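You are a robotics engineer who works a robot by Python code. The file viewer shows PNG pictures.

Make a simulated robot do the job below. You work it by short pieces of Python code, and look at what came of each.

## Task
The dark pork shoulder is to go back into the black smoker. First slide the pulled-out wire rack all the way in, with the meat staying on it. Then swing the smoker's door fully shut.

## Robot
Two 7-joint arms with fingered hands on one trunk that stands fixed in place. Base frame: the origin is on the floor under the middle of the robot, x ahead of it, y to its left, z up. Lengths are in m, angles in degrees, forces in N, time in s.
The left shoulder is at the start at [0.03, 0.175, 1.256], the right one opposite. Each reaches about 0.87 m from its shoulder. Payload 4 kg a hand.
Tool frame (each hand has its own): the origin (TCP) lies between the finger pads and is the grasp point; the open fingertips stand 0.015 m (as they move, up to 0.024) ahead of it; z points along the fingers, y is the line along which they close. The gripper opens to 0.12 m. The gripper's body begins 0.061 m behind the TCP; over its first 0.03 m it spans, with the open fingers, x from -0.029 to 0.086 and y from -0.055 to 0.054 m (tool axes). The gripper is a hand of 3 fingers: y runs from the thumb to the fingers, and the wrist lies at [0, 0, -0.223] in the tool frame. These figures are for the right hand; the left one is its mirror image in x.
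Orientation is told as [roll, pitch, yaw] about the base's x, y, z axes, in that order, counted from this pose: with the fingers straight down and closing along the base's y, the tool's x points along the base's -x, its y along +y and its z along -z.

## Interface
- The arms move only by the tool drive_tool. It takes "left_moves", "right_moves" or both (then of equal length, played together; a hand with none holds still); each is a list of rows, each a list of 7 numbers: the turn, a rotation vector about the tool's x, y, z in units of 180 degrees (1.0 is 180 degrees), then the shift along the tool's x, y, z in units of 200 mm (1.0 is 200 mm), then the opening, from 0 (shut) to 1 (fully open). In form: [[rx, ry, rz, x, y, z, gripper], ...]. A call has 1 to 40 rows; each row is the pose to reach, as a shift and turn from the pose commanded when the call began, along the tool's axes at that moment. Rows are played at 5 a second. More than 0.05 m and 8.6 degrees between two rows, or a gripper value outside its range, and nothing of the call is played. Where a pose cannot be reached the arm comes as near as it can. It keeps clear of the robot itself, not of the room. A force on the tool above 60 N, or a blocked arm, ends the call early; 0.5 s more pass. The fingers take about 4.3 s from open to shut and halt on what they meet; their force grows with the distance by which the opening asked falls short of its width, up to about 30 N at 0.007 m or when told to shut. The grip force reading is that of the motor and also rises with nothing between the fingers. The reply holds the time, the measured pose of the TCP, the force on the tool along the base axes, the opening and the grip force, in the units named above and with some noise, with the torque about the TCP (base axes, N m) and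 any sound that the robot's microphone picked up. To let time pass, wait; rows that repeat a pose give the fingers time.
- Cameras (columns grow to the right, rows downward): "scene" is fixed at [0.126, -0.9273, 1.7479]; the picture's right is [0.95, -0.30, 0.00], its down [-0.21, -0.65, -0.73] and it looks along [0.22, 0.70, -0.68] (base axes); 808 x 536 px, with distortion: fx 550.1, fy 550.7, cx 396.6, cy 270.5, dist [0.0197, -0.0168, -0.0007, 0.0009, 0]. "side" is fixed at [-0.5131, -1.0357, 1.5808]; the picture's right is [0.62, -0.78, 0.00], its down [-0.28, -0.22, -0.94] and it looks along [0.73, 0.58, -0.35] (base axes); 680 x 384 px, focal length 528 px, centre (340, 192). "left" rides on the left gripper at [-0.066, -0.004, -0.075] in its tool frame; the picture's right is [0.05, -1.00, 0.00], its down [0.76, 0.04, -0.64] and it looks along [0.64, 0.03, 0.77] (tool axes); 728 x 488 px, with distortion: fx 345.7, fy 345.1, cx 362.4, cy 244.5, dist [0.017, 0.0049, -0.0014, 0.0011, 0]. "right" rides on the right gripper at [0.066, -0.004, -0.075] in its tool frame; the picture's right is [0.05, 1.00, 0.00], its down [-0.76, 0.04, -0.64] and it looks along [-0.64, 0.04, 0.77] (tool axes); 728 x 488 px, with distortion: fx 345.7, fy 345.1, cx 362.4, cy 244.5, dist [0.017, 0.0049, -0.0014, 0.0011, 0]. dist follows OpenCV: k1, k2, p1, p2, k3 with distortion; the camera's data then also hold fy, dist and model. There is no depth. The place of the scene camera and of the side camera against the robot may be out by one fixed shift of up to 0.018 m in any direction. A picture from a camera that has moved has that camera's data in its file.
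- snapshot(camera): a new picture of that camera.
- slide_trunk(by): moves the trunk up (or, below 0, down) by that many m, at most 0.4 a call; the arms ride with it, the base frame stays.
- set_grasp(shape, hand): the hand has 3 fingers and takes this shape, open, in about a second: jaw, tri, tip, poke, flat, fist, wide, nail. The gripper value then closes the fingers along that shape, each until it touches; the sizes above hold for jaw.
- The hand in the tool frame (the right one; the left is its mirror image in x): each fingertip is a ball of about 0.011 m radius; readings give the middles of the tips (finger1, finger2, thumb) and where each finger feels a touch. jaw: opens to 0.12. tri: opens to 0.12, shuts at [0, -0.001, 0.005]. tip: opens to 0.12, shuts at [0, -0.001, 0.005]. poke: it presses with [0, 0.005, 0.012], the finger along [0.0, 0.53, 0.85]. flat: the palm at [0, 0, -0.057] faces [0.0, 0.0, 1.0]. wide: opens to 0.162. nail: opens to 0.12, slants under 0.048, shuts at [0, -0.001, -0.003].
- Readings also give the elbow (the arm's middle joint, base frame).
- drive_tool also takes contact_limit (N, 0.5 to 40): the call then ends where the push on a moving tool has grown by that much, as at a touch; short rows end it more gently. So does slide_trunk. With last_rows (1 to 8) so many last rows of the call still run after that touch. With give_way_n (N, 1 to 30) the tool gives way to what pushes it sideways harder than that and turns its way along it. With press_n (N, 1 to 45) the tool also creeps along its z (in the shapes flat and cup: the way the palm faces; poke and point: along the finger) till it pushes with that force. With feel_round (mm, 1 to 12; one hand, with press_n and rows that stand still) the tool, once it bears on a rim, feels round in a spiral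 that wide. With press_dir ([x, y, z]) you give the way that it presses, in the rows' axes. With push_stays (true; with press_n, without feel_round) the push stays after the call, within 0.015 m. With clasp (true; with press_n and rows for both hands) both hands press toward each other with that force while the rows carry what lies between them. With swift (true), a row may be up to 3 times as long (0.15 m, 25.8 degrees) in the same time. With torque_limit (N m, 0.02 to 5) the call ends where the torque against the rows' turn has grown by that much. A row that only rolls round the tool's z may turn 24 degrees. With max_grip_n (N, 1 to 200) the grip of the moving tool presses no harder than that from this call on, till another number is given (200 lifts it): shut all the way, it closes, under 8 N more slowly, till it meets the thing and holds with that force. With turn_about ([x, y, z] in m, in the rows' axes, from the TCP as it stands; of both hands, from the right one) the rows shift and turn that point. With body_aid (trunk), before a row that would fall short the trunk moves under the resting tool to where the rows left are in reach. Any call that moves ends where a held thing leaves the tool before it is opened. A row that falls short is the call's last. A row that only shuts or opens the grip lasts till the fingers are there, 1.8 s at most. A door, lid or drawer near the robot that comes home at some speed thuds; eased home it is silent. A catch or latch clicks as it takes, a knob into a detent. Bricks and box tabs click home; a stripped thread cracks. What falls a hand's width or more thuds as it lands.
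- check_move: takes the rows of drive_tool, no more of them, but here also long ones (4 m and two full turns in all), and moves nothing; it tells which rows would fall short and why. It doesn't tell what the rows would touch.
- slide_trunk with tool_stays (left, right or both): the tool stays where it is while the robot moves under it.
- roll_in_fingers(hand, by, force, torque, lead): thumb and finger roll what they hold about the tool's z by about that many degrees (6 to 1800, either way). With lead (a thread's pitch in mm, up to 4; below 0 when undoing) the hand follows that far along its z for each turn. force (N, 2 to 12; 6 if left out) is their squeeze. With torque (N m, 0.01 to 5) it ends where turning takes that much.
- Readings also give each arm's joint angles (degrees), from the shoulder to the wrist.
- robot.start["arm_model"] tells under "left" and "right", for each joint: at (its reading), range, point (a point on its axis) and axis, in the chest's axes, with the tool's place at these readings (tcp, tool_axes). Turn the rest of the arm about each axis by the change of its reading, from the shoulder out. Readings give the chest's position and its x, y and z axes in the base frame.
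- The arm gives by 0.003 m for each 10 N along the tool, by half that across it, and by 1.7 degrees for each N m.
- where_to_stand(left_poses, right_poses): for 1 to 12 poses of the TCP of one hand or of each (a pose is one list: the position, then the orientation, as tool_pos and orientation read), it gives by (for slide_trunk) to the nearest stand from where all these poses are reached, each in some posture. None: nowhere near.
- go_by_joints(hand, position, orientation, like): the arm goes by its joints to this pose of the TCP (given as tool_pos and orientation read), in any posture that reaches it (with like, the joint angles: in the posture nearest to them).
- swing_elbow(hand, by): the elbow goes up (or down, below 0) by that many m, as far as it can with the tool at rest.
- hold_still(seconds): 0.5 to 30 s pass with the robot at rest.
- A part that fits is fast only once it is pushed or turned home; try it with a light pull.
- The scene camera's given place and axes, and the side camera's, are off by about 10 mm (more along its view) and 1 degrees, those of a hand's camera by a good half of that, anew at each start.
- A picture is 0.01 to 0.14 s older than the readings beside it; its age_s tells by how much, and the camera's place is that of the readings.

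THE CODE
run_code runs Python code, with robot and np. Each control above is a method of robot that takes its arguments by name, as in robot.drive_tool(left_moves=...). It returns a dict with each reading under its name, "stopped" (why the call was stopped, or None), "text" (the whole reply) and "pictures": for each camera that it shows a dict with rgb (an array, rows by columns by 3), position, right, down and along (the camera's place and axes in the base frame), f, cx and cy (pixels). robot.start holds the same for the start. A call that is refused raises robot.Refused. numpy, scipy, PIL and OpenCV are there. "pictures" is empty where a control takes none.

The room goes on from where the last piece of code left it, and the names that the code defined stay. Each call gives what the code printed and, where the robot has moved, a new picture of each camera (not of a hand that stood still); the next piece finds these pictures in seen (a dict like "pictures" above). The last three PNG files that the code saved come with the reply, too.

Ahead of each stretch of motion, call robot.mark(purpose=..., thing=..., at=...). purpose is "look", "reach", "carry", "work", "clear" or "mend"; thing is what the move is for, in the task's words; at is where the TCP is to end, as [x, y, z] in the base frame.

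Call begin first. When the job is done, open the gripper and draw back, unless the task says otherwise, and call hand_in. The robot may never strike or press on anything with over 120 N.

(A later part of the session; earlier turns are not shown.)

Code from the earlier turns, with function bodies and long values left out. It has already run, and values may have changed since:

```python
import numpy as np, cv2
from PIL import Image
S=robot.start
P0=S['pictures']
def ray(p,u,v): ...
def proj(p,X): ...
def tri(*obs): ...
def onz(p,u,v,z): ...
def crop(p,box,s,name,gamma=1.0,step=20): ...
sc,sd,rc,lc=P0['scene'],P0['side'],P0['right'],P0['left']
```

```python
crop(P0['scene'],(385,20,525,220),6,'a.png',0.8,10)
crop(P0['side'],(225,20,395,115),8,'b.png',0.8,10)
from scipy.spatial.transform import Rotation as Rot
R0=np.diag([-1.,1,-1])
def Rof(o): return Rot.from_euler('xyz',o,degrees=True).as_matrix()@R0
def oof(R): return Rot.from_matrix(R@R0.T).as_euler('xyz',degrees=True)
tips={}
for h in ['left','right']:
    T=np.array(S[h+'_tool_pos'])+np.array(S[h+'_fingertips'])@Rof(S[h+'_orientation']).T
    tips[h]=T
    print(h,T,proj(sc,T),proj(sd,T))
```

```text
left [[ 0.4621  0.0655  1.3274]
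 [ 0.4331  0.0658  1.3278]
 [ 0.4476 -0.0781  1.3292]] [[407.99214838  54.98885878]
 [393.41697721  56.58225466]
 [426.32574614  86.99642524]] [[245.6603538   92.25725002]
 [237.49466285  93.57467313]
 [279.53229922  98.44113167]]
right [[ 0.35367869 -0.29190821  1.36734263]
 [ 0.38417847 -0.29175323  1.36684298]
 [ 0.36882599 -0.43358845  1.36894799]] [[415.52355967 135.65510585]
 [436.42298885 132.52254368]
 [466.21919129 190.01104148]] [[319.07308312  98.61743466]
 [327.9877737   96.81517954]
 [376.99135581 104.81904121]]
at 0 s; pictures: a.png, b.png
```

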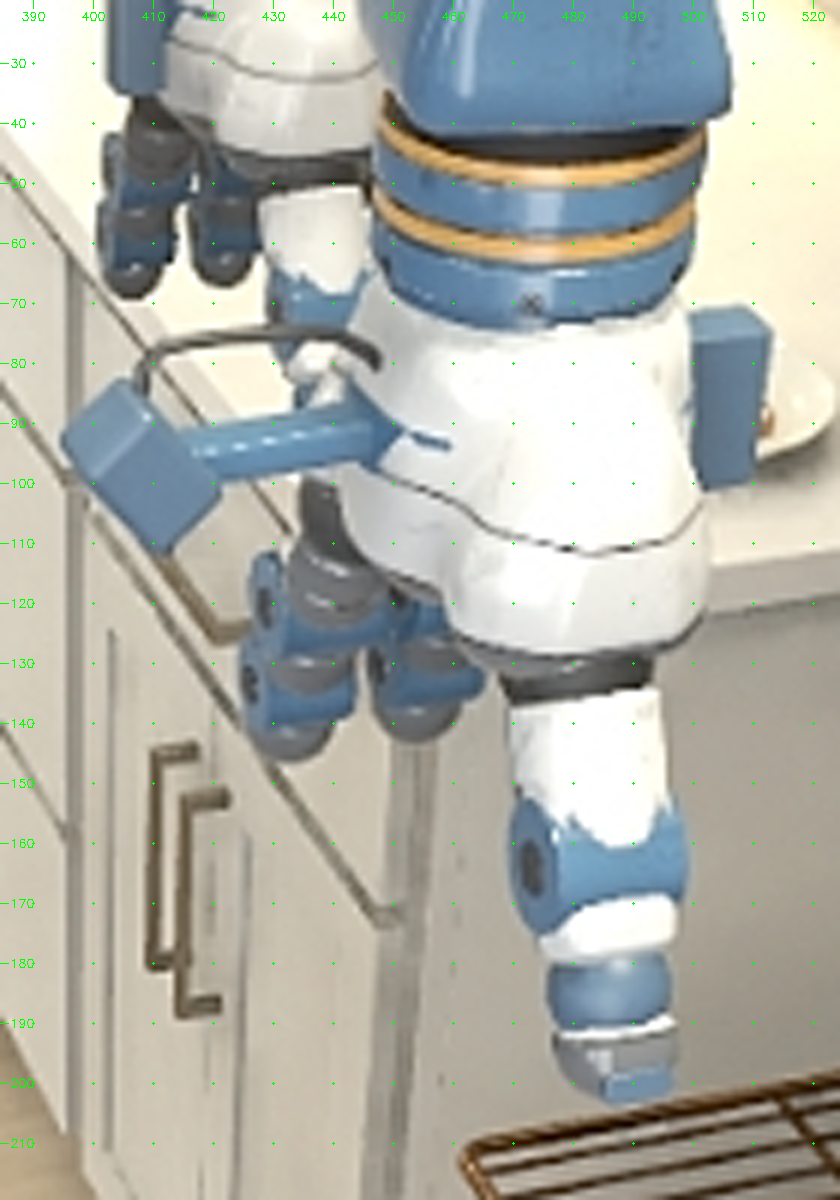

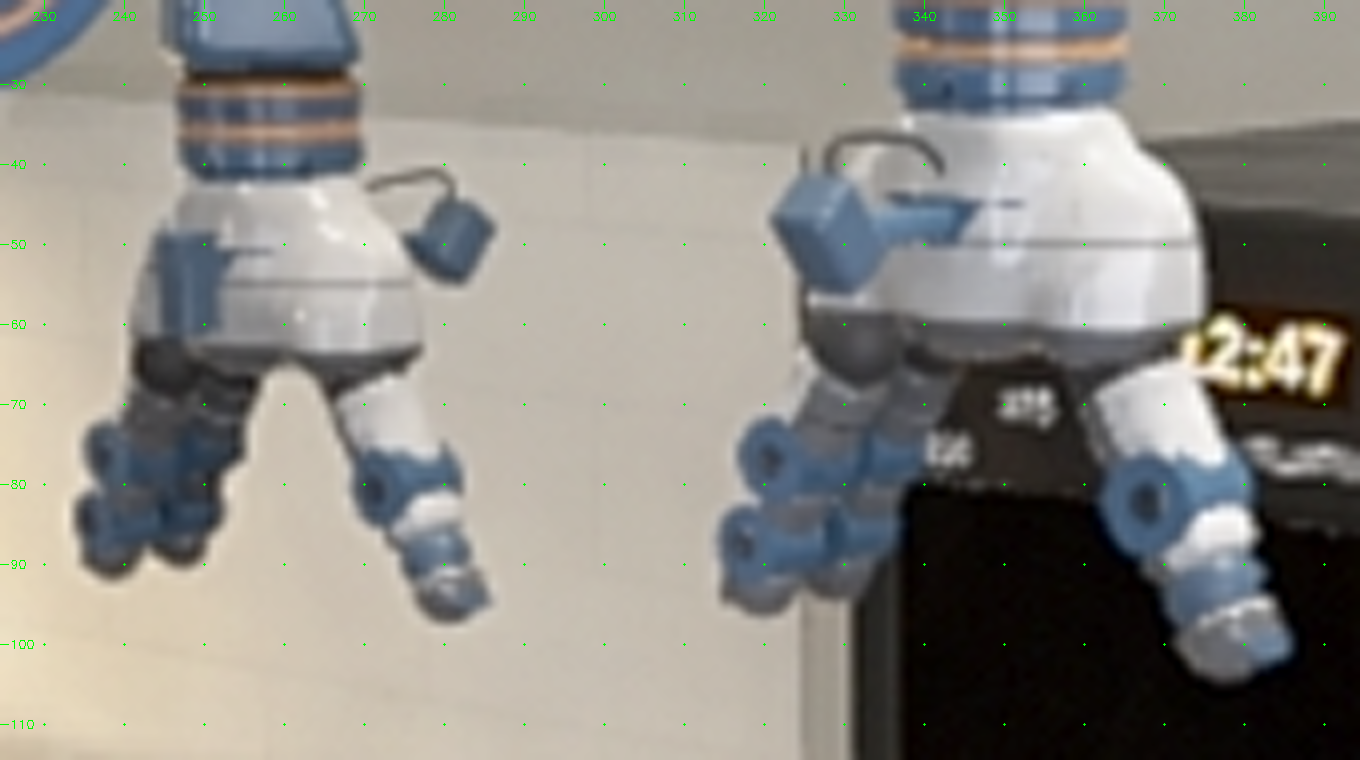

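```python
from scipy.optimize import least_squares
def adj(p,x):
    q=dict(p);B=np.stack([p['right'],p['down'],p['along']],1)
    q['position']=np.array(p['position'])+B@x[:3]
    B2=B@Rot.from_rotvec(x[3:6]).as_matrix()
    q['right'],q['down'],q['along']=B2[:,0],B2[:,1],B2[:,2];return q
known=[('scene',tips['left'][0],421,61.7),('scene',tips['left'][1],406.5,63.7),
('scene',tips['right'][0],432.7,138.5),('scene',tips['right'][1],453.7,135.5),('scene',tips['right'][2],486.3,193.5),
('side',tips['left'][0],247,86.2),('side',tips['left'][1],238.5,87.7),('side',tips['left'][2],280.6,92.8),
('side',tips['right'][0],319.6,91.5),('side',tips['right'][1],328.7,89.7),('side',tips['right'][2],377.5,98.8)]
pts={'FL':[('scene',461.5,211.5),('side',288,195.5)],
'FR':[('scene',588,399),('side',445,243.5),('right',247,171)],
'BL':[('scene',614,183),('right',517,345.5)],
'hL':[('scene',493.5,254),('side',333,203),('right',490,186)],
'bone':[('scene',555.5,260),('right',424,244.5)],
'railL':[('scene',709,167),('right',484,399)],
'table':[('scene',521.5,247),('side',319.5,228),('right',536,225)],
'dfo':[('scene',345,358),('side',377,161.5)],
'dfi':[('scene',337.5,339),('side',363,158)],
's1':[('scene',419,338),('side',401,150.5)],
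's2':[('scene',766.5,244),('side',497,109)],
'h1':[('scene',703,413),('side',494,243.5)],
'h0':[('scene',689,439),('side',491.5,270)],
'h2':[('scene',777,305),('side',506,152)],
'h3':[('scene',802,259),('side',509,120)],
'Ht':[('scene',383,416),('side',387,219.5)],
'Hb':[('scene',387.5,516.5),('side',382.5,340)],
'red':[('scene',753,483),('side',531.5,282),('right',228.5,240)],
'yel':[('scene',775.5,510),('side',549.5,288),('right',207.5,241.5)],
'p1':[('scene',698,93.5),('side',421,67.5)],
'p2':[('scene',766,134),('side',465.5,72)],
'Hc':[('scene',397,452),('side',412,227)],
}
names=list(pts);cams=['scene','side','right']
X0=np.array([tri(*[(P0[c],u,v) for c,u,v in pts[n]])[0] for n in names])
def res(x):
    C={c:adj(P0[c],x[6*i:6*i+6]) for i,c in enumerate(cams)}
    X=dict(zip(names,x[18:].reshape(-1,3)));r=[]
    for c,T,u,v in known:r+=list((proj(C[c],T)[0]-[u,v])/1.0)
    for n in names:
        for c,u,v in pts[n]:r+=list((proj(C[c],X[n])[0]-[u,v])/1.2)
    for i,(sp,sr) in enumerate([(0.015,1),(0.015,1),(0.006,0.6)]):
        r+=list(x[6*i:6*i+3]/sp)+list(x[6*i+3:6*i+6]/np.radians(sr))
    for a,b in [('FL','FR'),('FL','BL'),('dfo','s2'),('s1','s2'),('red','yel'),('p1','p2')]: r.append((X[a][2]-X[b][2])/0.002)
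    for a,b in [('h0','h2'),('h1','h3'),('Ht','Hb')]: r+=list((X[a][:2]-X[b][:2])/0.003)
    return np.array(r)
sol=least_squares(res,np.r_[np.zeros(18),X0.ravel()],loss='soft_l1',x_scale=0.01)
print(sol.cost,np.abs(sol.fun).max())
CAL={c:sol.x[6*i:6*i+6] for i,c in enumerate(cams)}
for c in cams:print(c,CAL[c][:3].round(4),np.degrees(CAL[c][3:]).round(2))
XX=dict(zip(names,sol.x[18:].reshape(-1,3)))
for n in names:print(n,XX[n].round(4))
C={c:adj(P0[c],CAL[c]) for c in cams}
zr=XX['FL'][2]
print('hR',onz(C['right'],375,180.5,XX['hL'][2]),'BR',onz(C['right'],277,337,zr),'railR',onz(C['right'],287,397,XX['railL'][2]))
print('door bottom', onz(lc,662.5,173,0.81))
```

```text
7.272591474499914 1.2633250416048876
scene [-0.0189  0.0087  0.0087] [ 1.16 -0.32 -0.03]
side [ 0.0016  0.0142 -0.003 ] [-0.04 -0.09 -0.31]
right [-0.0014  0.0002  0.0011] [ 0.37  0.04 -0.01]
FL [0.5496 0.0089 0.9961]
FR [ 0.5492 -0.5193  0.9963]
BL [0.9483 0.012  0.9959]
hL [ 0.5411 -0.1742  1.02  ]
bone [ 0.627  -0.2567  1.0506]
railL [1.2543 0.0333 0.9669]
table [0.7599 0.0627 0.7972]
dfo [ 0.1601 -0.5794  1.3131]
dfi [ 0.1583 -0.5535  1.3136]
s1 [ 0.2372 -0.5768  1.3133]
s2 [ 0.6826 -0.5613  1.3132]
h1 [ 0.7543 -0.5665  0.9338]
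h0 [ 0.7626 -0.566   0.8481]
h2 [ 0.7628 -0.5664  1.1898]
h3 [ 0.7541 -0.5663  1.2749]
Ht [ 0.1962 -0.5801  1.198 ]
Hb [ 0.1969 -0.5805  0.9454]
red [ 0.8399 -0.6555  0.8076]
yel [ 0.842  -0.7051  0.8075]
p1 [ 0.7679 -0.3018  1.3787]
p2 [ 0.768  -0.4327  1.3787]
Hc [ 0.1982 -0.6275  1.1976]
hR [ 0.5408 -0.3358  1.02  ] BR [ 0.9493 -0.5166  0.9961] railR [ 1.2757 -0.5265  0.9669]
door bottom [ 0.1614 -0.5578  0.81  ]
at 0 s; pictures: none, as the robot has not moved
```

```python
from scipy.spatial.transform import Slerp
def ony(p,u,v,y):
    o,r=ray(p,u,v);return (o+r*(y-o[1])/r[1]).round(4)
def onx(p,u,v,x):
    o,r=ray(p,u,v);return (o+r*(x-o[0])/r[0]).round(4)
print('smoker top FR',ony(C['side'],512,55.5,-0.557),'BR',ony(C['side'],572.5,43,-0.557),'panel bottom',ony(C['side'],509,98.5,-0.557))
print('knob',onx(C['scene'],585,38,0.745),'panel LB',onx(C['scene'],569.5,48,0.768))
print('left wall front',ony(C['scene'],580,60,0.045),ony(C['side'],331.5,222,0.045))
print('rail ends',onz(C['right'],484,399,0.99),onz(C['right'],287,397,0.99),onz(C['scene'],709,167,0.99))
print('top rail bottom',ony(C['scene'],419,376,-0.577))
def rows_from(p0,Rr0,poses):
    out=[]
    for p,R,g in poses:
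        rv=Rot.from_matrix(Rr0.T@R).as_rotvec()/np.pi
        sh=Rr0.T@(np.array(p)-p0)/0.2
        out.append([float(v) for v in (*rv,*sh,g)])
    return out
def cur(r,h): return np.array(r[h+'_tool_pos']),Rof(r[h+'_orientation'])
def ease(n):
    t=np.arange(1,n+1)/n;return t*t*(3-2*t)
def steps(p0,Rr0,poses):
    P=[p0]+[q[0] for q in poses];Rr=[Rr0]+[q[1] for q in poses]
    return max(np.linalg.norm(np.array(P[i+1])-P[i]) for i in range(len(poses))),max(np.degrees(Rot.from_matrix(Rr[i].T@Rr[i+1]).magnitude()) for i in range(len(poses)))
def show(r,hs=('right',)):
    print('stopped:',r['stopped'],'t',r['time'],'chest',r['chest position'])
    for h in hs:
        for k in ['tool_pos','orientation','ft_force','ft_torque','grip_width','gripper_force','fingertips','joint angles','elbow']:print(' ',h,k,r[h+'_'+k])
    for k in r:
        if k not in S: print(' extra',k,r[k])
p0,Rr0=cur(S,'right')
Rp=Rof([0,-65,0]);print(Rp.round(2))
pre=np.array([0.485,-0.255,1.026])
sl=Slerp([0,1],Rot.from_matrix([Rr0,Rp]))
n=22
ctrl=np.array([0.43,-0.265,1.10])
poses=[((1-s)**2*p0+2*s*(1-s)*ctrl+s*s*pre,sl(s).as_matrix(),max(0,1-(i+1)/20)) for i,s in enumerate(ease(n))]
print(steps(p0,Rr0,poses))
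reach1=rows_from(p0,Rr0,poses)
poses2=poses+[(pre+[d,0,0],Rp,0) for d in np.arange(0.04,0.37,0.04)]
r=robot.check_move(right_moves=rows_from(p0,Rr0,poses2));print(r)
```

```text
smoker top FR [ 0.7503 -0.557   1.4307] BR [ 1.2326 -0.557   1.4285] panel bottom [ 0.7636 -0.557   1.3259]
knob [ 0.745  -0.0314  1.3718] panel LB [0.768  0.0439 1.3251]
left wall front [0.7994 0.045  1.2969] [0.8026 0.045  0.8097]
rail ends [1.2077 0.0137 0.99  ] [ 1.2291 -0.5188  0.99  ] [1.2206 0.0054 0.99  ]
top rail bottom [ 0.2388 -0.577   1.2504]
[[-0.42  0.    0.91]
 [ 0.    1.    0.  ]
 [-0.91  0.   -0.42]]
(np.float64(0.02918130562473662), np.float64(4.419644468045297))
{'stopped': None, 'text': 'every row is in reach\nright fingertips at the last pose, as now bent (base frame): [[0.843, -0.187, 1.011], [0.856, -0.187, 1.038], [0.848, -0.329, 1.026]]', 'every row is in reach': '', 'right fingertips at the last pose, as now bent (base frame)': [[0.843, -0.187, 1.011], [0.856, -0.187, 1.038], [0.848, -0.329, 1.026]], 'pictures': {}}
at 0 s; pictures: scene, side
```

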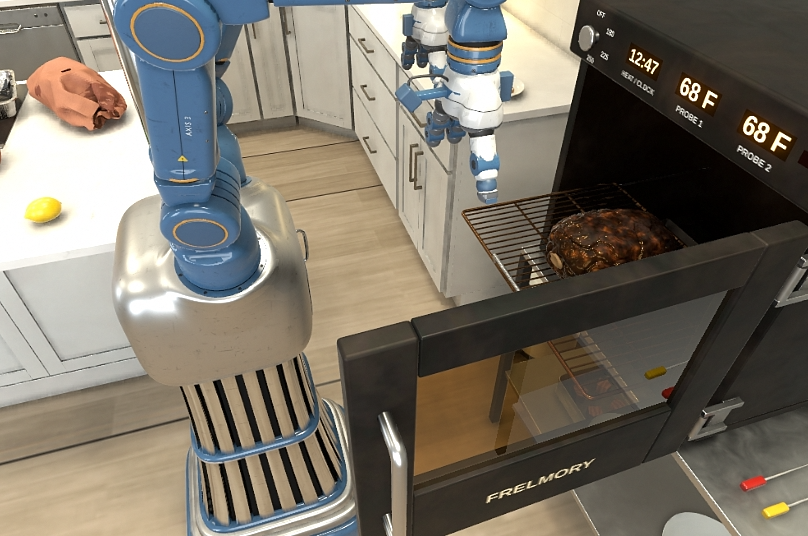

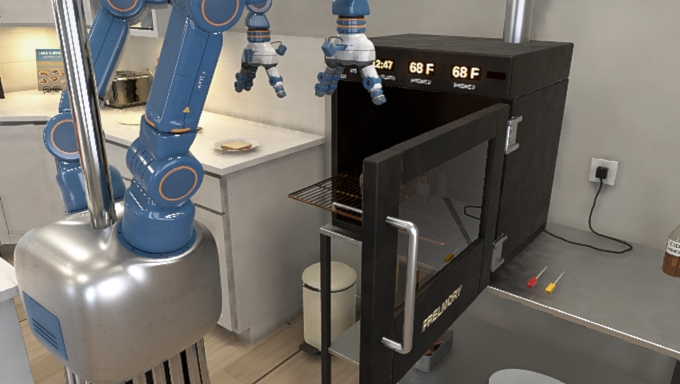

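```python
robot.mark(purpose="reach",thing="wire rack",at=pre.tolist())
r=robot.drive_tool(right_moves=reach1);show(r,('right','left'))
```

```text
stopped: None t 6.1 chest [0.0008, 0.0005, 1.2563]
  right tool_pos [0.4858, -0.2573, 1.0256]
  right orientation [-0.5, -65.0, 0.2]
  right ft_force [-1.2, -0.2, 0.5]
  right ft_torque [-0.04, -0.01, 0.0]
  right grip_width 0.0
  right gripper_force 27.5
  right fingertips [[0.0155, 0.0043, 0.0047], [-0.0165, 0.0042, 0.0056], [-0.0008, -0.006, 0.0011]]
  right joint angles [-15.1, 58.2, -43.3, 137.8, -15.0, -79.4, -76.5]
  right elbow [0.3222, -0.1786, 1.4161]
  left tool_pos [0.448, -0.0055, 1.3327]
  left orientation [0.0, 0.0, 0.0]
  left ft_force [0.0, -0.2, 0.6]
  left ft_torque [0.0, 0.02, 0.0]
  left grip_width 0.1198
  left gripper_force 0.0
  left fingertips [[-0.0145, 0.071, 0.0054], [0.0145, 0.0713, 0.005], [0.0, -0.0726, 0.0036]]
  left joint angles [-34.9, 29.1, -2.9, 77.6, -15.5, 84.5, 125.3]
  left elbow [0.1891, 0.1685, 1.5487]
 extra right joints allow a turn about the tool's z of [360.0, -160.0]
at 6 s; pictures: scene, right, side
```

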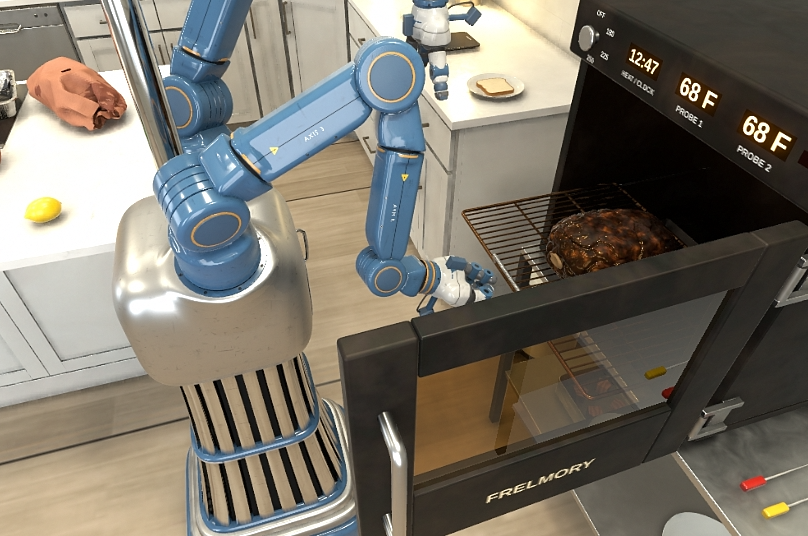

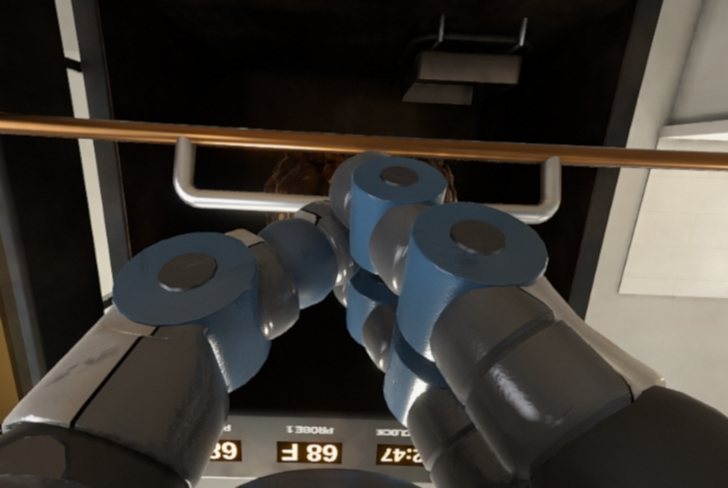

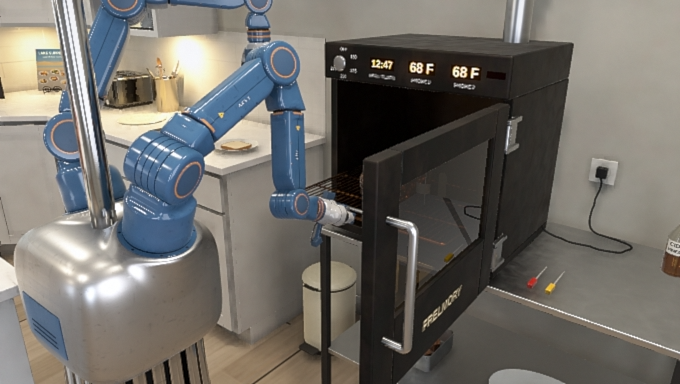

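```python
P1=dict(seen);r1=r
q=adj(P1['right'],CAL['right']);print(q['position'])
print('hL',tri((q,547,213),(C['right'],490,186)),tri((q,547,213),(C['right'],490,186),(C['scene'],493.5,254),(C['side'],333,203)))
print('hR',tri((q,185,196),(C['right'],375,180.5)))
for x in (0.54,0.545,0.55): print(x,'bar',onx(q,250,201,x),onx(q,510,212.5,x),'wire',onx(q,250,136.5,x),onx(q,510,150,x),'legs',onx(q,184,165,x),onx(q,552,185,x))
print(np.array(r['right_tool_pos'])+np.array(r['right_fingertips'])@Rof(r['right_orientation']).T)
print('panel p1',onx(q,309,453,0.768))
crop(P1['right'],(0,0,728,488),2,'a.png',0.5,40)
```

```text
[ 0.39018193 -0.26191054  1.00015153]
hL (array([ 0.5405, -0.1755,  1.0212]), [0.0008, 0.0008]) (array([ 0.5407, -0.1754,  1.0208]), [0.0009, 0.0008, 0.001, 0.0013])
hR (array([ 0.5407, -0.335 ,  1.0211]), [0.001, 0.001])
0.54 bar [ 0.54   -0.3063  1.0219] [ 0.54   -0.193   1.0215] wire [ 0.54   -0.3054  0.9954] [ 0.54   -0.1973  0.9952] legs [ 0.54   -0.333   1.0083] [ 0.54   -0.1769  1.0088]
0.545 bar [ 0.545  -0.3078  1.0227] [ 0.545  -0.1907  1.0222] wire [ 0.545  -0.3069  0.9952] [ 0.545  -0.1952  0.9951] legs [ 0.545  -0.3354  1.0086] [ 0.545  -0.1741  1.0091]
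0.55 bar [ 0.55   -0.3093  1.0234] [ 0.55   -0.1884  1.0229] wire [ 0.55   -0.3083  0.9951] [ 0.55   -0.193   0.9949] legs [ 0.55   -0.3377  1.0089] [ 0.55   -0.1712  1.0094]
[[ 0.48352806 -0.25304908  1.00955014]
 [ 0.49786699 -0.25310688  1.03817202]
 [ 0.48710851 -0.26330484  1.02588231]]
panel p1 [ 0.768  -0.3056  1.3879]
at 6 s; pictures: a.png
```

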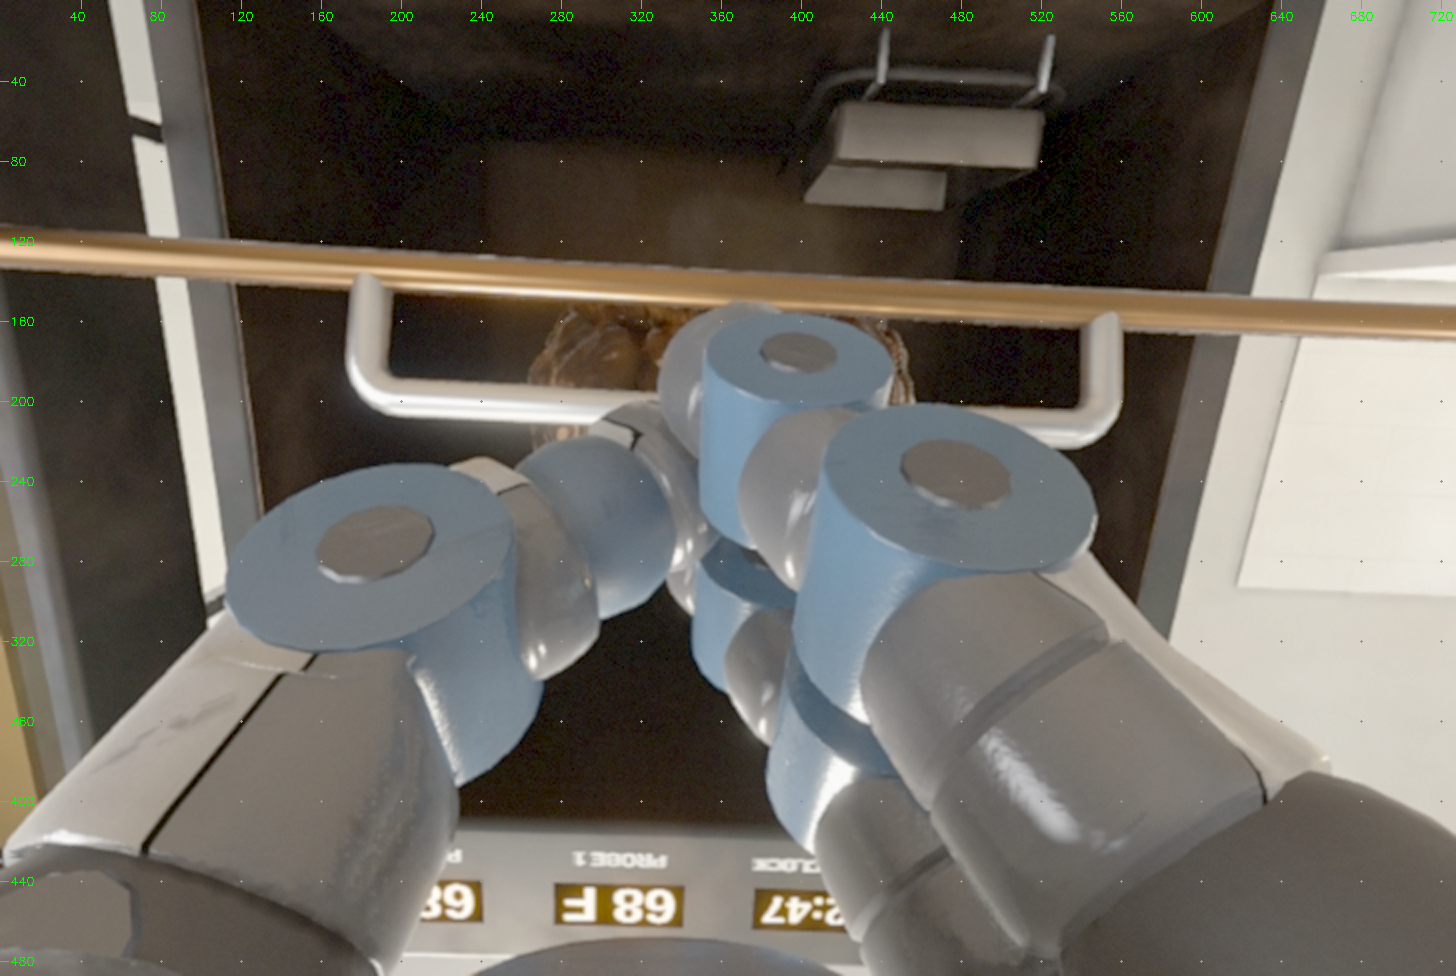

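```python
p0,Rr0=pre.copy(),Rp
xs=[];x=p0[0]
v=[0.006,0.010,0.010,0.008,0.006,0.006,0.008,0.011]+[0.014]*12+[0.012,0.009,0.006,0.004]
xs=p0[0]+np.cumsum(v);print(xs[-1])
poses=[(np.array([x,-0.255,max(1.0238,1.026-0.001*(i+1))]),Rp,0) for i,x in enumerate(xs)]
robot.mark(purpose="work",thing="wire rack",at=[0.795,-0.255,1.024])
r=robot.drive_tool(right_moves=rows_from(p0,Rr0,poses));show(r);print(r['text'])
cmd=poses[-1]
```

```text
0.7490000000000001
stopped: None t 11.3 chest [0.0009, 0.0008, 1.2553]
  right tool_pos [0.7478, -0.2567, 1.026]
  right orientation [-0.6, -64.8, 0.1]
  right ft_force [-5.1, -0.7, 2.0]
  right ft_torque [0.03, 0.04, -0.05]
  right grip_width 0.0
  right gripper_force 29.4
  right fingertips [[0.0169, 0.0047, 0.0062], [-0.0166, 0.0051, 0.006], [-0.0004, -0.0063, 0.0019]]
  right joint angles [-8.7, 69.6, -36.8, 78.9, -18.3, -33.7, -63.8]
  right elbow [0.3509, -0.1789, 1.3472]
 extra right_touch [None, None, [-0.0028, -0.004, 0.0123]]
 extra right joints allow a turn about the tool's z of [360.0, -190.0]
time: 11.3
left_tool_pos: [0.4471, -0.0054, 1.3331]
left_orientation: [0.0, 0.0, 0.0]
left_ft_force: [-1.2, -0.1, -0.3]
left_ft_torque: [-0.03, -0.05, 0.01]
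left_grip_width: 0.1198
left_gripper_force: 0.0
left_shape: jaw
left_fingertips: [[-0.0145, 0.071, 0.0054], [0.0145, 0.0713, 0.005], [0.0, -0.0726, 0.0036]]
left_joint angles: [-34.9, 29.1, -2.9, 77.6, -15.5, 84.5, 125.3]
left_elbow: [0.1891, 0.1685, 1.5487]
right_tool_pos: [0.7478, -0.2567, 1.026]
right_orientation: [-0.6, -64.8, 0.1]
right_ft_force: [-5.1, -0.7, 2.0]
right_ft_torque: [0.03, 0.04, -0.05]
right_grip_width: 0.0
right_gripper_force: 29.4
right_shape: jaw
right_fingertips: [[0.0169, 0.0047, 0.0062], [-0.0166, 0.0051, 0.006], [-0.0004, -0.0063, 0.0019]]
right_touch: [-, -, [-0.0028, -0.004, 0.0123]]
right_joint angles: [-8.7, 69.6, -36.8, 78.9, -18.3, -33.7, -63.8]
right_elbow: [0.3509, -0.1789, 1.3472]
right joints allow a turn about the tool's z of: [360.0, -190.0]
trunk travel left (down, up): [-0.317, 0.223]
chest position: [0.0009, 0.0008, 1.2553]
chest axes: [[1.0, 0.0, 0.0002], [0.0, 1.0, 0.0], [-0.0002, 0.0, 1.0]]
at 12 s; pictures: scene, right, side
```

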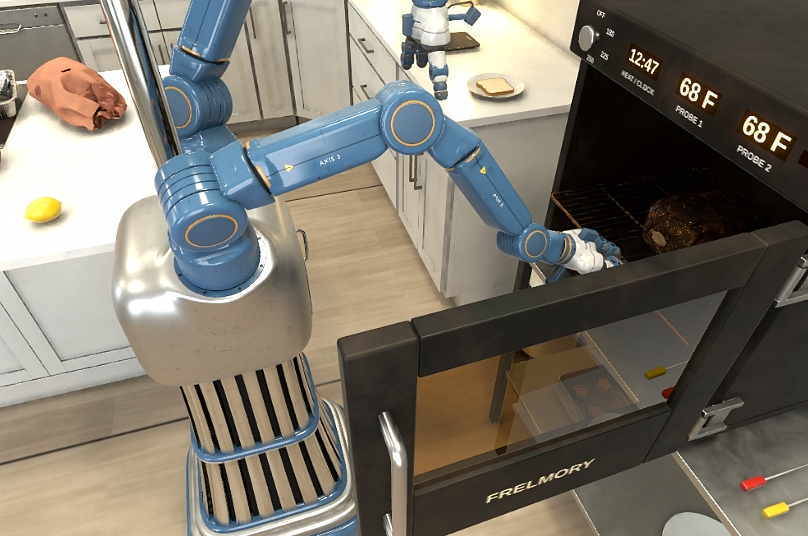

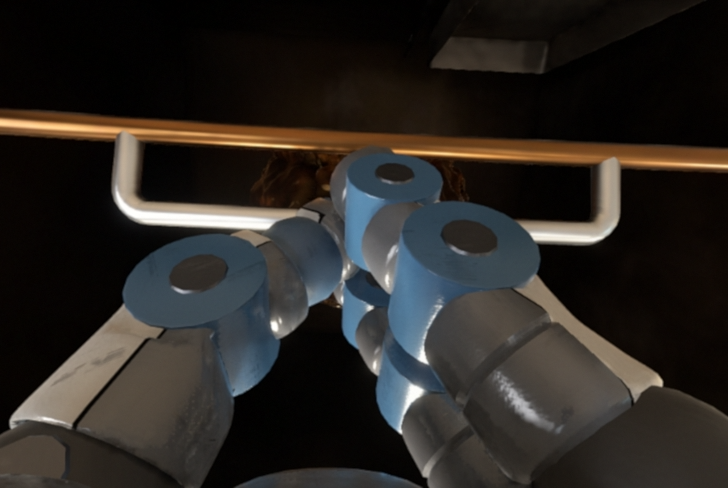

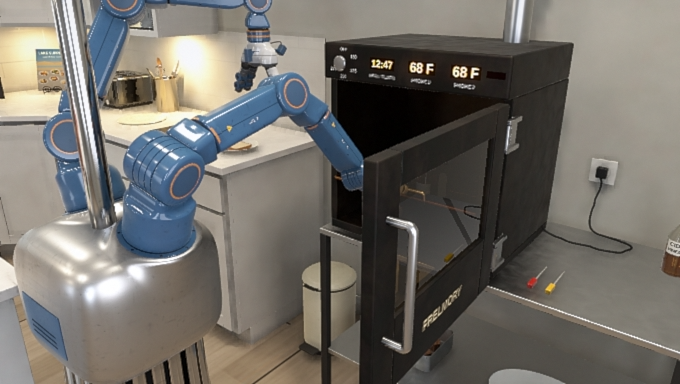

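```python
P2=dict(seen)
p0,Rr0=cmd[0],cmd[1]
poses=[(p0+[0.004*(i+1),0,0],Rp,0) for i in range(22)]
r=robot.drive_tool(right_moves=rows_from(p0,Rr0,poses),contact_limit=14);show(r);print(r['text'][:300])
```

```text
stopped: stopped in row 15 (right hand): the force on the tool changed by as much as was asked; the commanded pose now lies on the row's line, as far along as the tool got t 17.2 chest [-0.0004, -0.0004, 1.2556]
  right tool_pos [0.7934, -0.257, 1.0278]
  right orientation [-0.7, -64.8, 0.0]
  right ft_force [-6.4, -0.2, 4.2]
  right ft_torque [0.0, -0.08, -0.05]
  right grip_width 0.0
  right gripper_force 29.6
  right fingertips [[0.0169, 0.0047, 0.0062], [-0.0166, 0.0051, 0.006], [-0.0013, -0.0047, 0.0028]]
  right joint angles [-4.2, 74.4, -33.7, 62.8, -23.0, -24.1, -59.7]
  right elbow [0.3586, -0.1916, 1.3127]
 extra right_touch [None, None, [-0.0015, -0.0031, 0.0127]]
 extra right joints allow a turn about the tool's z of [360.0, -200.0]
 extra heard thud
 extra stopped in row 15 (right hand) the force on the tool changed by as much as was asked; the commanded pose now lies on the row's line, as far along as the tool got
time: 17.2
left_tool_pos: [0.4454, -0.0045, 1.3324]
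left_orientation: [0.0, 0.0, 0.0]
left_ft_force: [0.8, -0.1, -0.1]
left_ft_torque: [0.01, -0.01, -0.01]
left_grip_width: 0.1198
left_gripper_force: 0.1
left_shape: jaw
left_fingertips: [[-0.0145, 0.071, 0.0054], [0.0145, 0.0713, 0.005], [0.0, -0.07
at 18 s; pictures: scene, right, side
```

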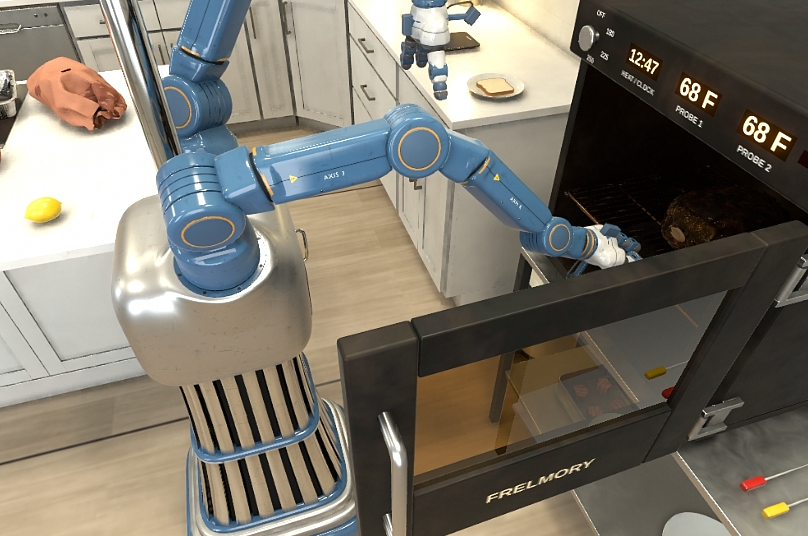

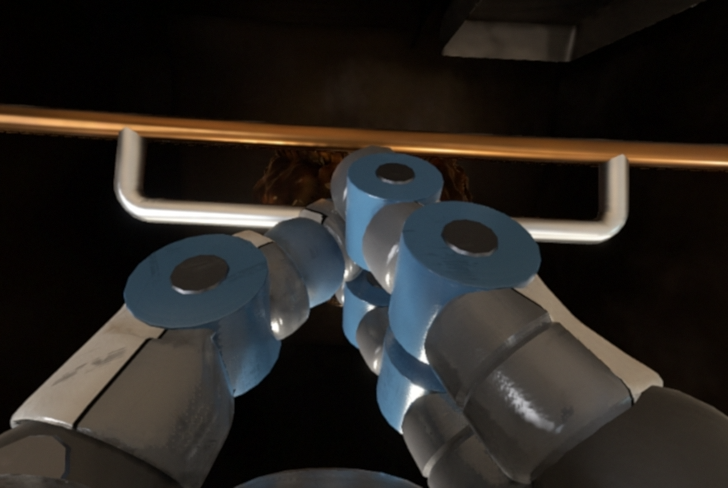

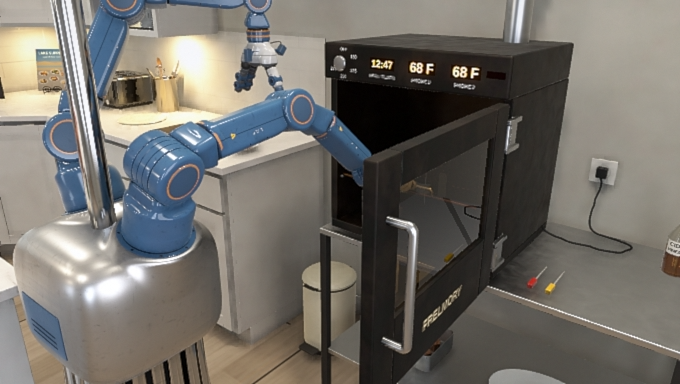

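```python
P3=dict(seen);r3=r
print(r['text'][-700:])
def avg(cam,n=6):
    ps=[robot.snapshot(camera=cam)['pictures'][cam] for i in range(n)]
    p=dict(ps[0]);p['rgb']=np.mean([a['rgb'] for a in ps],0);return p
A=avg('scene');B=avg('side')
crop(A,(530,130,808,300),5,'a.png',0.4)
crop(B,(310,130,500,270),6,'b.png',0.5)
for d in (0.26,0.27,0.28):
    print(d,proj(C['scene'],[XX['FL']+[d,0,0],XX['BL']+[d,0,0],XX['bone']+[d,0,0]]).round(1).tolist())
```

```text
right_gripper_force: 29.6
right_shape: jaw
right_fingertips: [[0.0169, 0.0047, 0.0062], [-0.0166, 0.0051, 0.006], [-0.0013, -0.0047, 0.0028]]
right_touch: [-, -, [-0.0015, -0.0031, 0.0127]]
right_joint angles: [-4.2, 74.4, -33.7, 62.8, -23.0, -24.1, -59.7]
right_elbow: [0.3586, -0.1916, 1.3127]
right joints allow a turn about the tool's z of: [360.0, -200.0]
trunk travel left (down, up): [-0.318, 0.222]
chest position: [-0.0004, -0.0004, 1.2556]
chest axes: [[1.0, 0.0, 0.001], [0.0, 1.0, 0.0001], [-0.001, -0.0001, 1.0]]
heard: thud
stopped in row 15 (right hand): the force on the tool changed by as much as was asked; the commanded pose now lies on the row's line, as far along as the tool got
0.26 [[563.7, 192.3], [703.9, 164.4], [672.4, 234.3]]
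0.27 [[567.4, 191.6], [707.3, 163.8], [676.7, 233.3]]
0.28 [[571.2, 190.8], [710.6, 163.2], [680.9, 232.4]]
at 26 s; pictures: a.png, b.png
```

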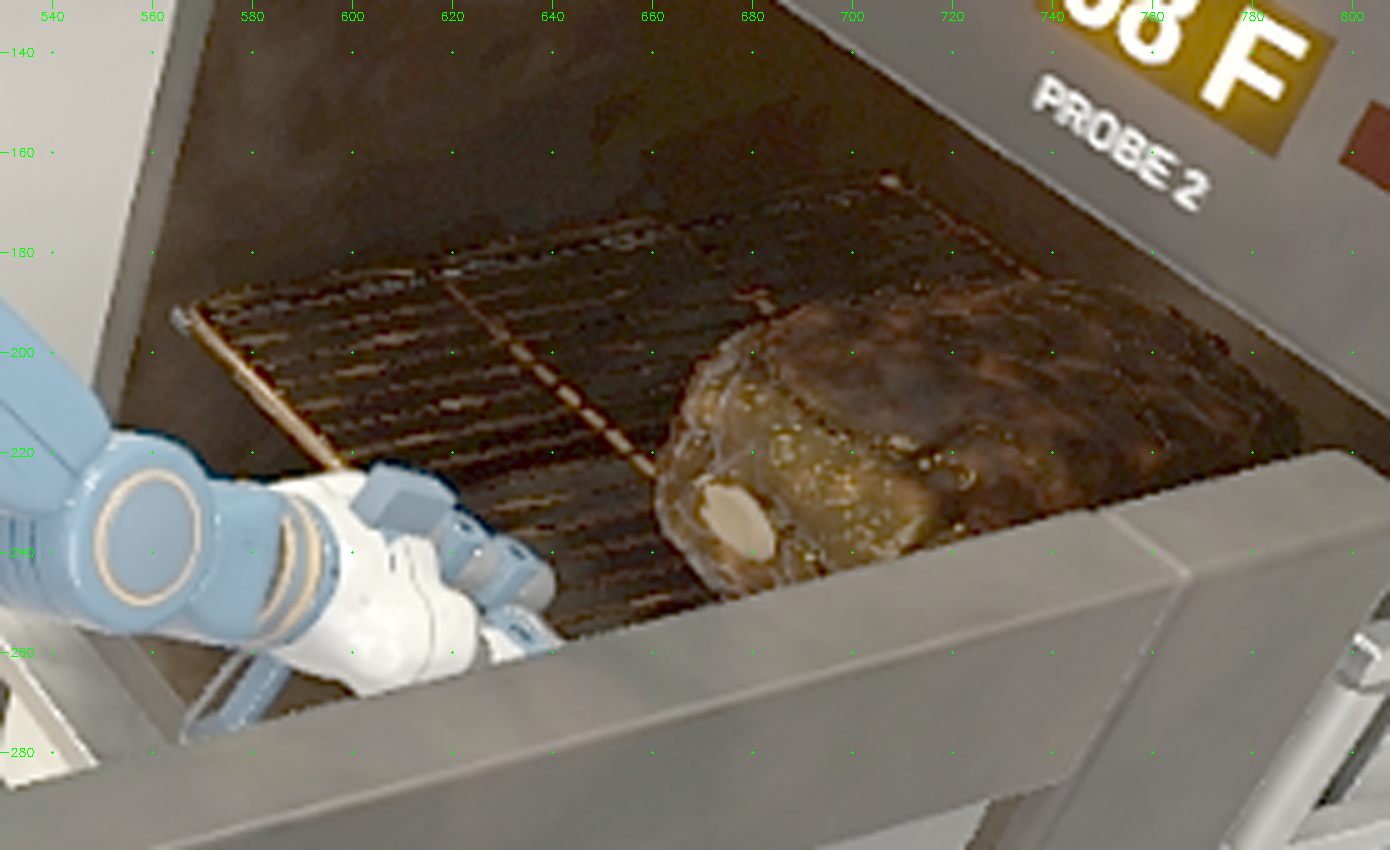

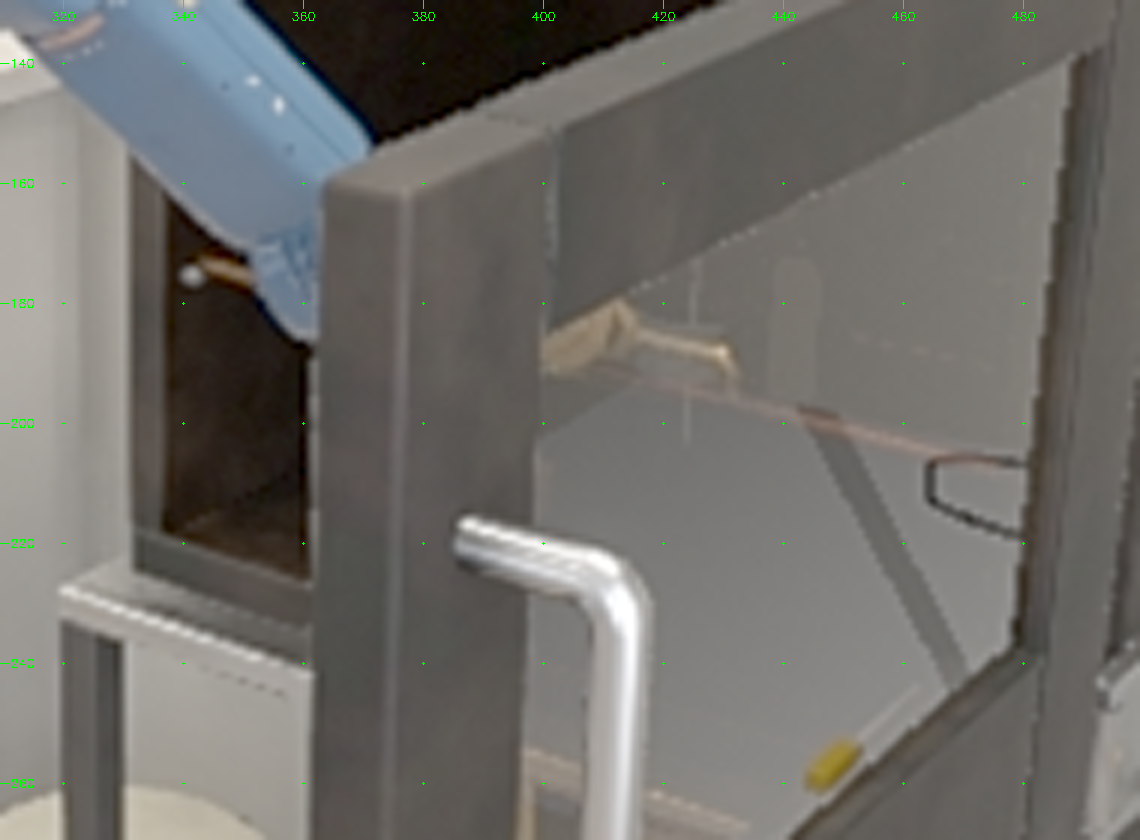

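```python
from scipy.interpolate import CubicSpline, PchipInterpolator
print('knob',tri((C['scene'],585,38),(C['side'],338.5,63.5)))
H=np.array([0.762,-0.566,0]);TH0=91.8
def un(th):
    t=np.radians(th);return np.array([-np.sin(t),np.cos(t),0]),np.array([-np.cos(t),-np.sin(t),0])
TIP=np.array([[0.016,0.0045,0.0055],[-0.0165,0.0045,0.0058],[-0.001,-0.006,0.002]])
def doorpose(th,gap=0,rho=0.51,z=1.274):
    u,n=un(th);s=np.clip(th/TH0,0,1)
    psi=np.radians(np.interp(th,[0,30,60,TH0],[0,20,32,35]));el=np.radians(22+14*s)
    zt=np.array([np.cos(el)*np.cos(psi),np.cos(el)*np.sin(psi),-np.sin(el)])
    xt=n-(n@zt)*zt;xt/=np.linalg.norm(xt);R=np.stack([xt,np.cross(zt,xt),zt],1)
    d=(TIP@R.T@(-n)).max()+0.011
    return H+rho*u+(d-0.003+gap)*n+[0,0,z],R,0
for th in (TH0,75,60,45,30,15,0):
    p,R,_=doorpose(th);w=p-0.223*R[:,2];print(th,p.round(3),oof(R).round(0),'wrist',w.round(3),np.linalg.norm(w-[0.03,-0.175,1.256]).round(3))
p0=np.array([0.795,-0.255,1.0238]);Rr0=Rp
pe,Re,_=doorpose(TH0,0.028)
W=np.array([p0,[0.70,-0.26,1.04],[0.53,-0.34,1.20],[0.37,-0.48,1.36],[0.295,-0.575,1.378],[0.262,-0.635,1.345],pe])
L=np.r_[0,np.cumsum(np.linalg.norm(np.diff(W,axis=0),axis=1))];cs=CubicSpline(L/L[-1],W,bc_type='natural')
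sl=Slerp([0,1],Rot.from_matrix([Rr0,Re]));n=32
posesR=[(cs(s),sl(np.clip((s-0.1)/0.9,0,1)).as_matrix(),0) for s in ease(n)]
print(steps(p0,Rr0,posesR))
# clearance of a hand hull to the open door
hull=np.array([[x,y,z] for x in(-0.033,0.033) for y,z in [(-0.02,0.008),(0.022,0.01),(-0.05,-0.03),(0.055,-0.02),(-0.056,-0.11),(0.056,-0.11)]]+[[-0.016,0,0.018],[0.016,0,0.018],[0.09,0,-0.08],[0.07,0,-0.06],[-0.046,0,-0.07]])
def doordist(P,th):
    u,nn=un(th);Q=P-H;a=Q@u;b=Q@nn;z=Q[:,2]
    d=np.stack([np.maximum(np.maximum(-a,a-0.607),0),np.maximum(np.maximum(-0.036-b,b+0.003),0),np.maximum(np.maximum(0.8-z,z-1.316),0)],1)
    return np.linalg.norm(d,axis=1).min()
for p,R,_ in posesR[12:]:print(p.round(3),round(doordist(p+hull@R.T,TH0),3))
pl,Rl=cur(S,'left');ple=np.array([0.40,0.20,1.335])
posesL=[(pl+(ple-pl)*s,Rl,1) for s in ease(n)]
rowsR=rows_from(p0,Rr0,posesR);rowsL=rows_from(pl,Rl,posesL)
print(robot.check_move(right_moves=rowsR,left_moves=rowsL)['text'])
print(robot.check_move(right_moves=rows_from(p0,Rr0,posesR[1::2]+[doorpose(t) for t in np.linspace(TH0,-2,22)]),left_moves=rowsL[1::2]+[rowsL[-1]]*22)['text'])
```

```text
knob (array([ 0.7476, -0.0281,  1.3702]), [0.0003, 0.0003])
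91.8 [ 0.253 -0.607  1.274] [-52. -17. 112.] wrist [ 0.105 -0.711  1.405] 0.561
75 [ 0.263 -0.458  1.274] [-52. -26. 105.] wrist [ 0.108 -0.56   1.397] 0.417
60 [ 0.309 -0.331  1.274] [-50. -37.  95.] wrist [ 0.147 -0.432  1.389] 0.312
45 [ 0.386 -0.221  1.274] [-46. -45.  82.] wrist [ 0.21  -0.307  1.382] 0.256
30 [ 0.489 -0.135  1.274] [-36. -56.  61.] wrist [ 0.301 -0.203  1.374] 0.297
15 [ 0.611 -0.079  1.274] [-25. -63.  37.] wrist [ 0.41  -0.114  1.366] 0.401
0 [ 0.742 -0.056  1.274] [  0. -68.   0.] wrist [ 0.536 -0.056  1.358] 0.529
(np.float64(0.042745738158278174), np.float64(4.773114117863201))
[ 0.545 -0.329  1.18 ] 0.128
[ 0.522 -0.346  1.211] 0.108
[ 0.498 -0.365  1.241] 0.087
[ 0.473 -0.384  1.27 ] 0.066
[ 0.449 -0.405  1.296] 0.054
[ 0.424 -0.427  1.32 ] 0.028
[ 0.4  -0.45  1.34] 0.0
[ 0.375 -0.475  1.357] 0.022
[ 0.351 -0.5    1.37 ] 0.033
[ 0.328 -0.527  1.378] 0.017
[ 0.308 -0.555  1.38 ] 0.019
[ 0.29  -0.584  1.376] 0.033
[ 0.275 -0.611  1.367] 0.035
[ 0.265 -0.63   1.352] 0.029
[ 0.259 -0.639  1.334] 0.025
[ 0.256 -0.641  1.315] 0.026
[ 0.255 -0.639  1.298] 0.025
[ 0.254 -0.637  1.285] 0.024
[ 0.254 -0.636  1.277] 0.023
[ 0.254 -0.635  1.274] 0.022
every row is in reach
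left fingertips at the last pose, as now bent (base frame): [[0.415, 0.272, 1.33], [0.385, 0.272, 1.33], [0.4, 0.129, 1.332]]
right fingertips at the last pose, as now bent (base frame): [[0.262, -0.648, 1.264], [0.249, -0.618, 1.274], [0.26, -0.634, 1.279]]
every row is in reach
left fingertips at the last pose, as now bent (base frame): [[0.415, 0.272, 1.33], [0.385, 0.272, 1.33], [0.4, 0.129, 1.332]]
right fingertips at the last pose, as now bent (base frame): [[0.762, -0.05, 1.257], [0.774, -0.053, 1.288], [0.764, -0.062, 1.273]]
at 29 s; pictures: scene, side
```

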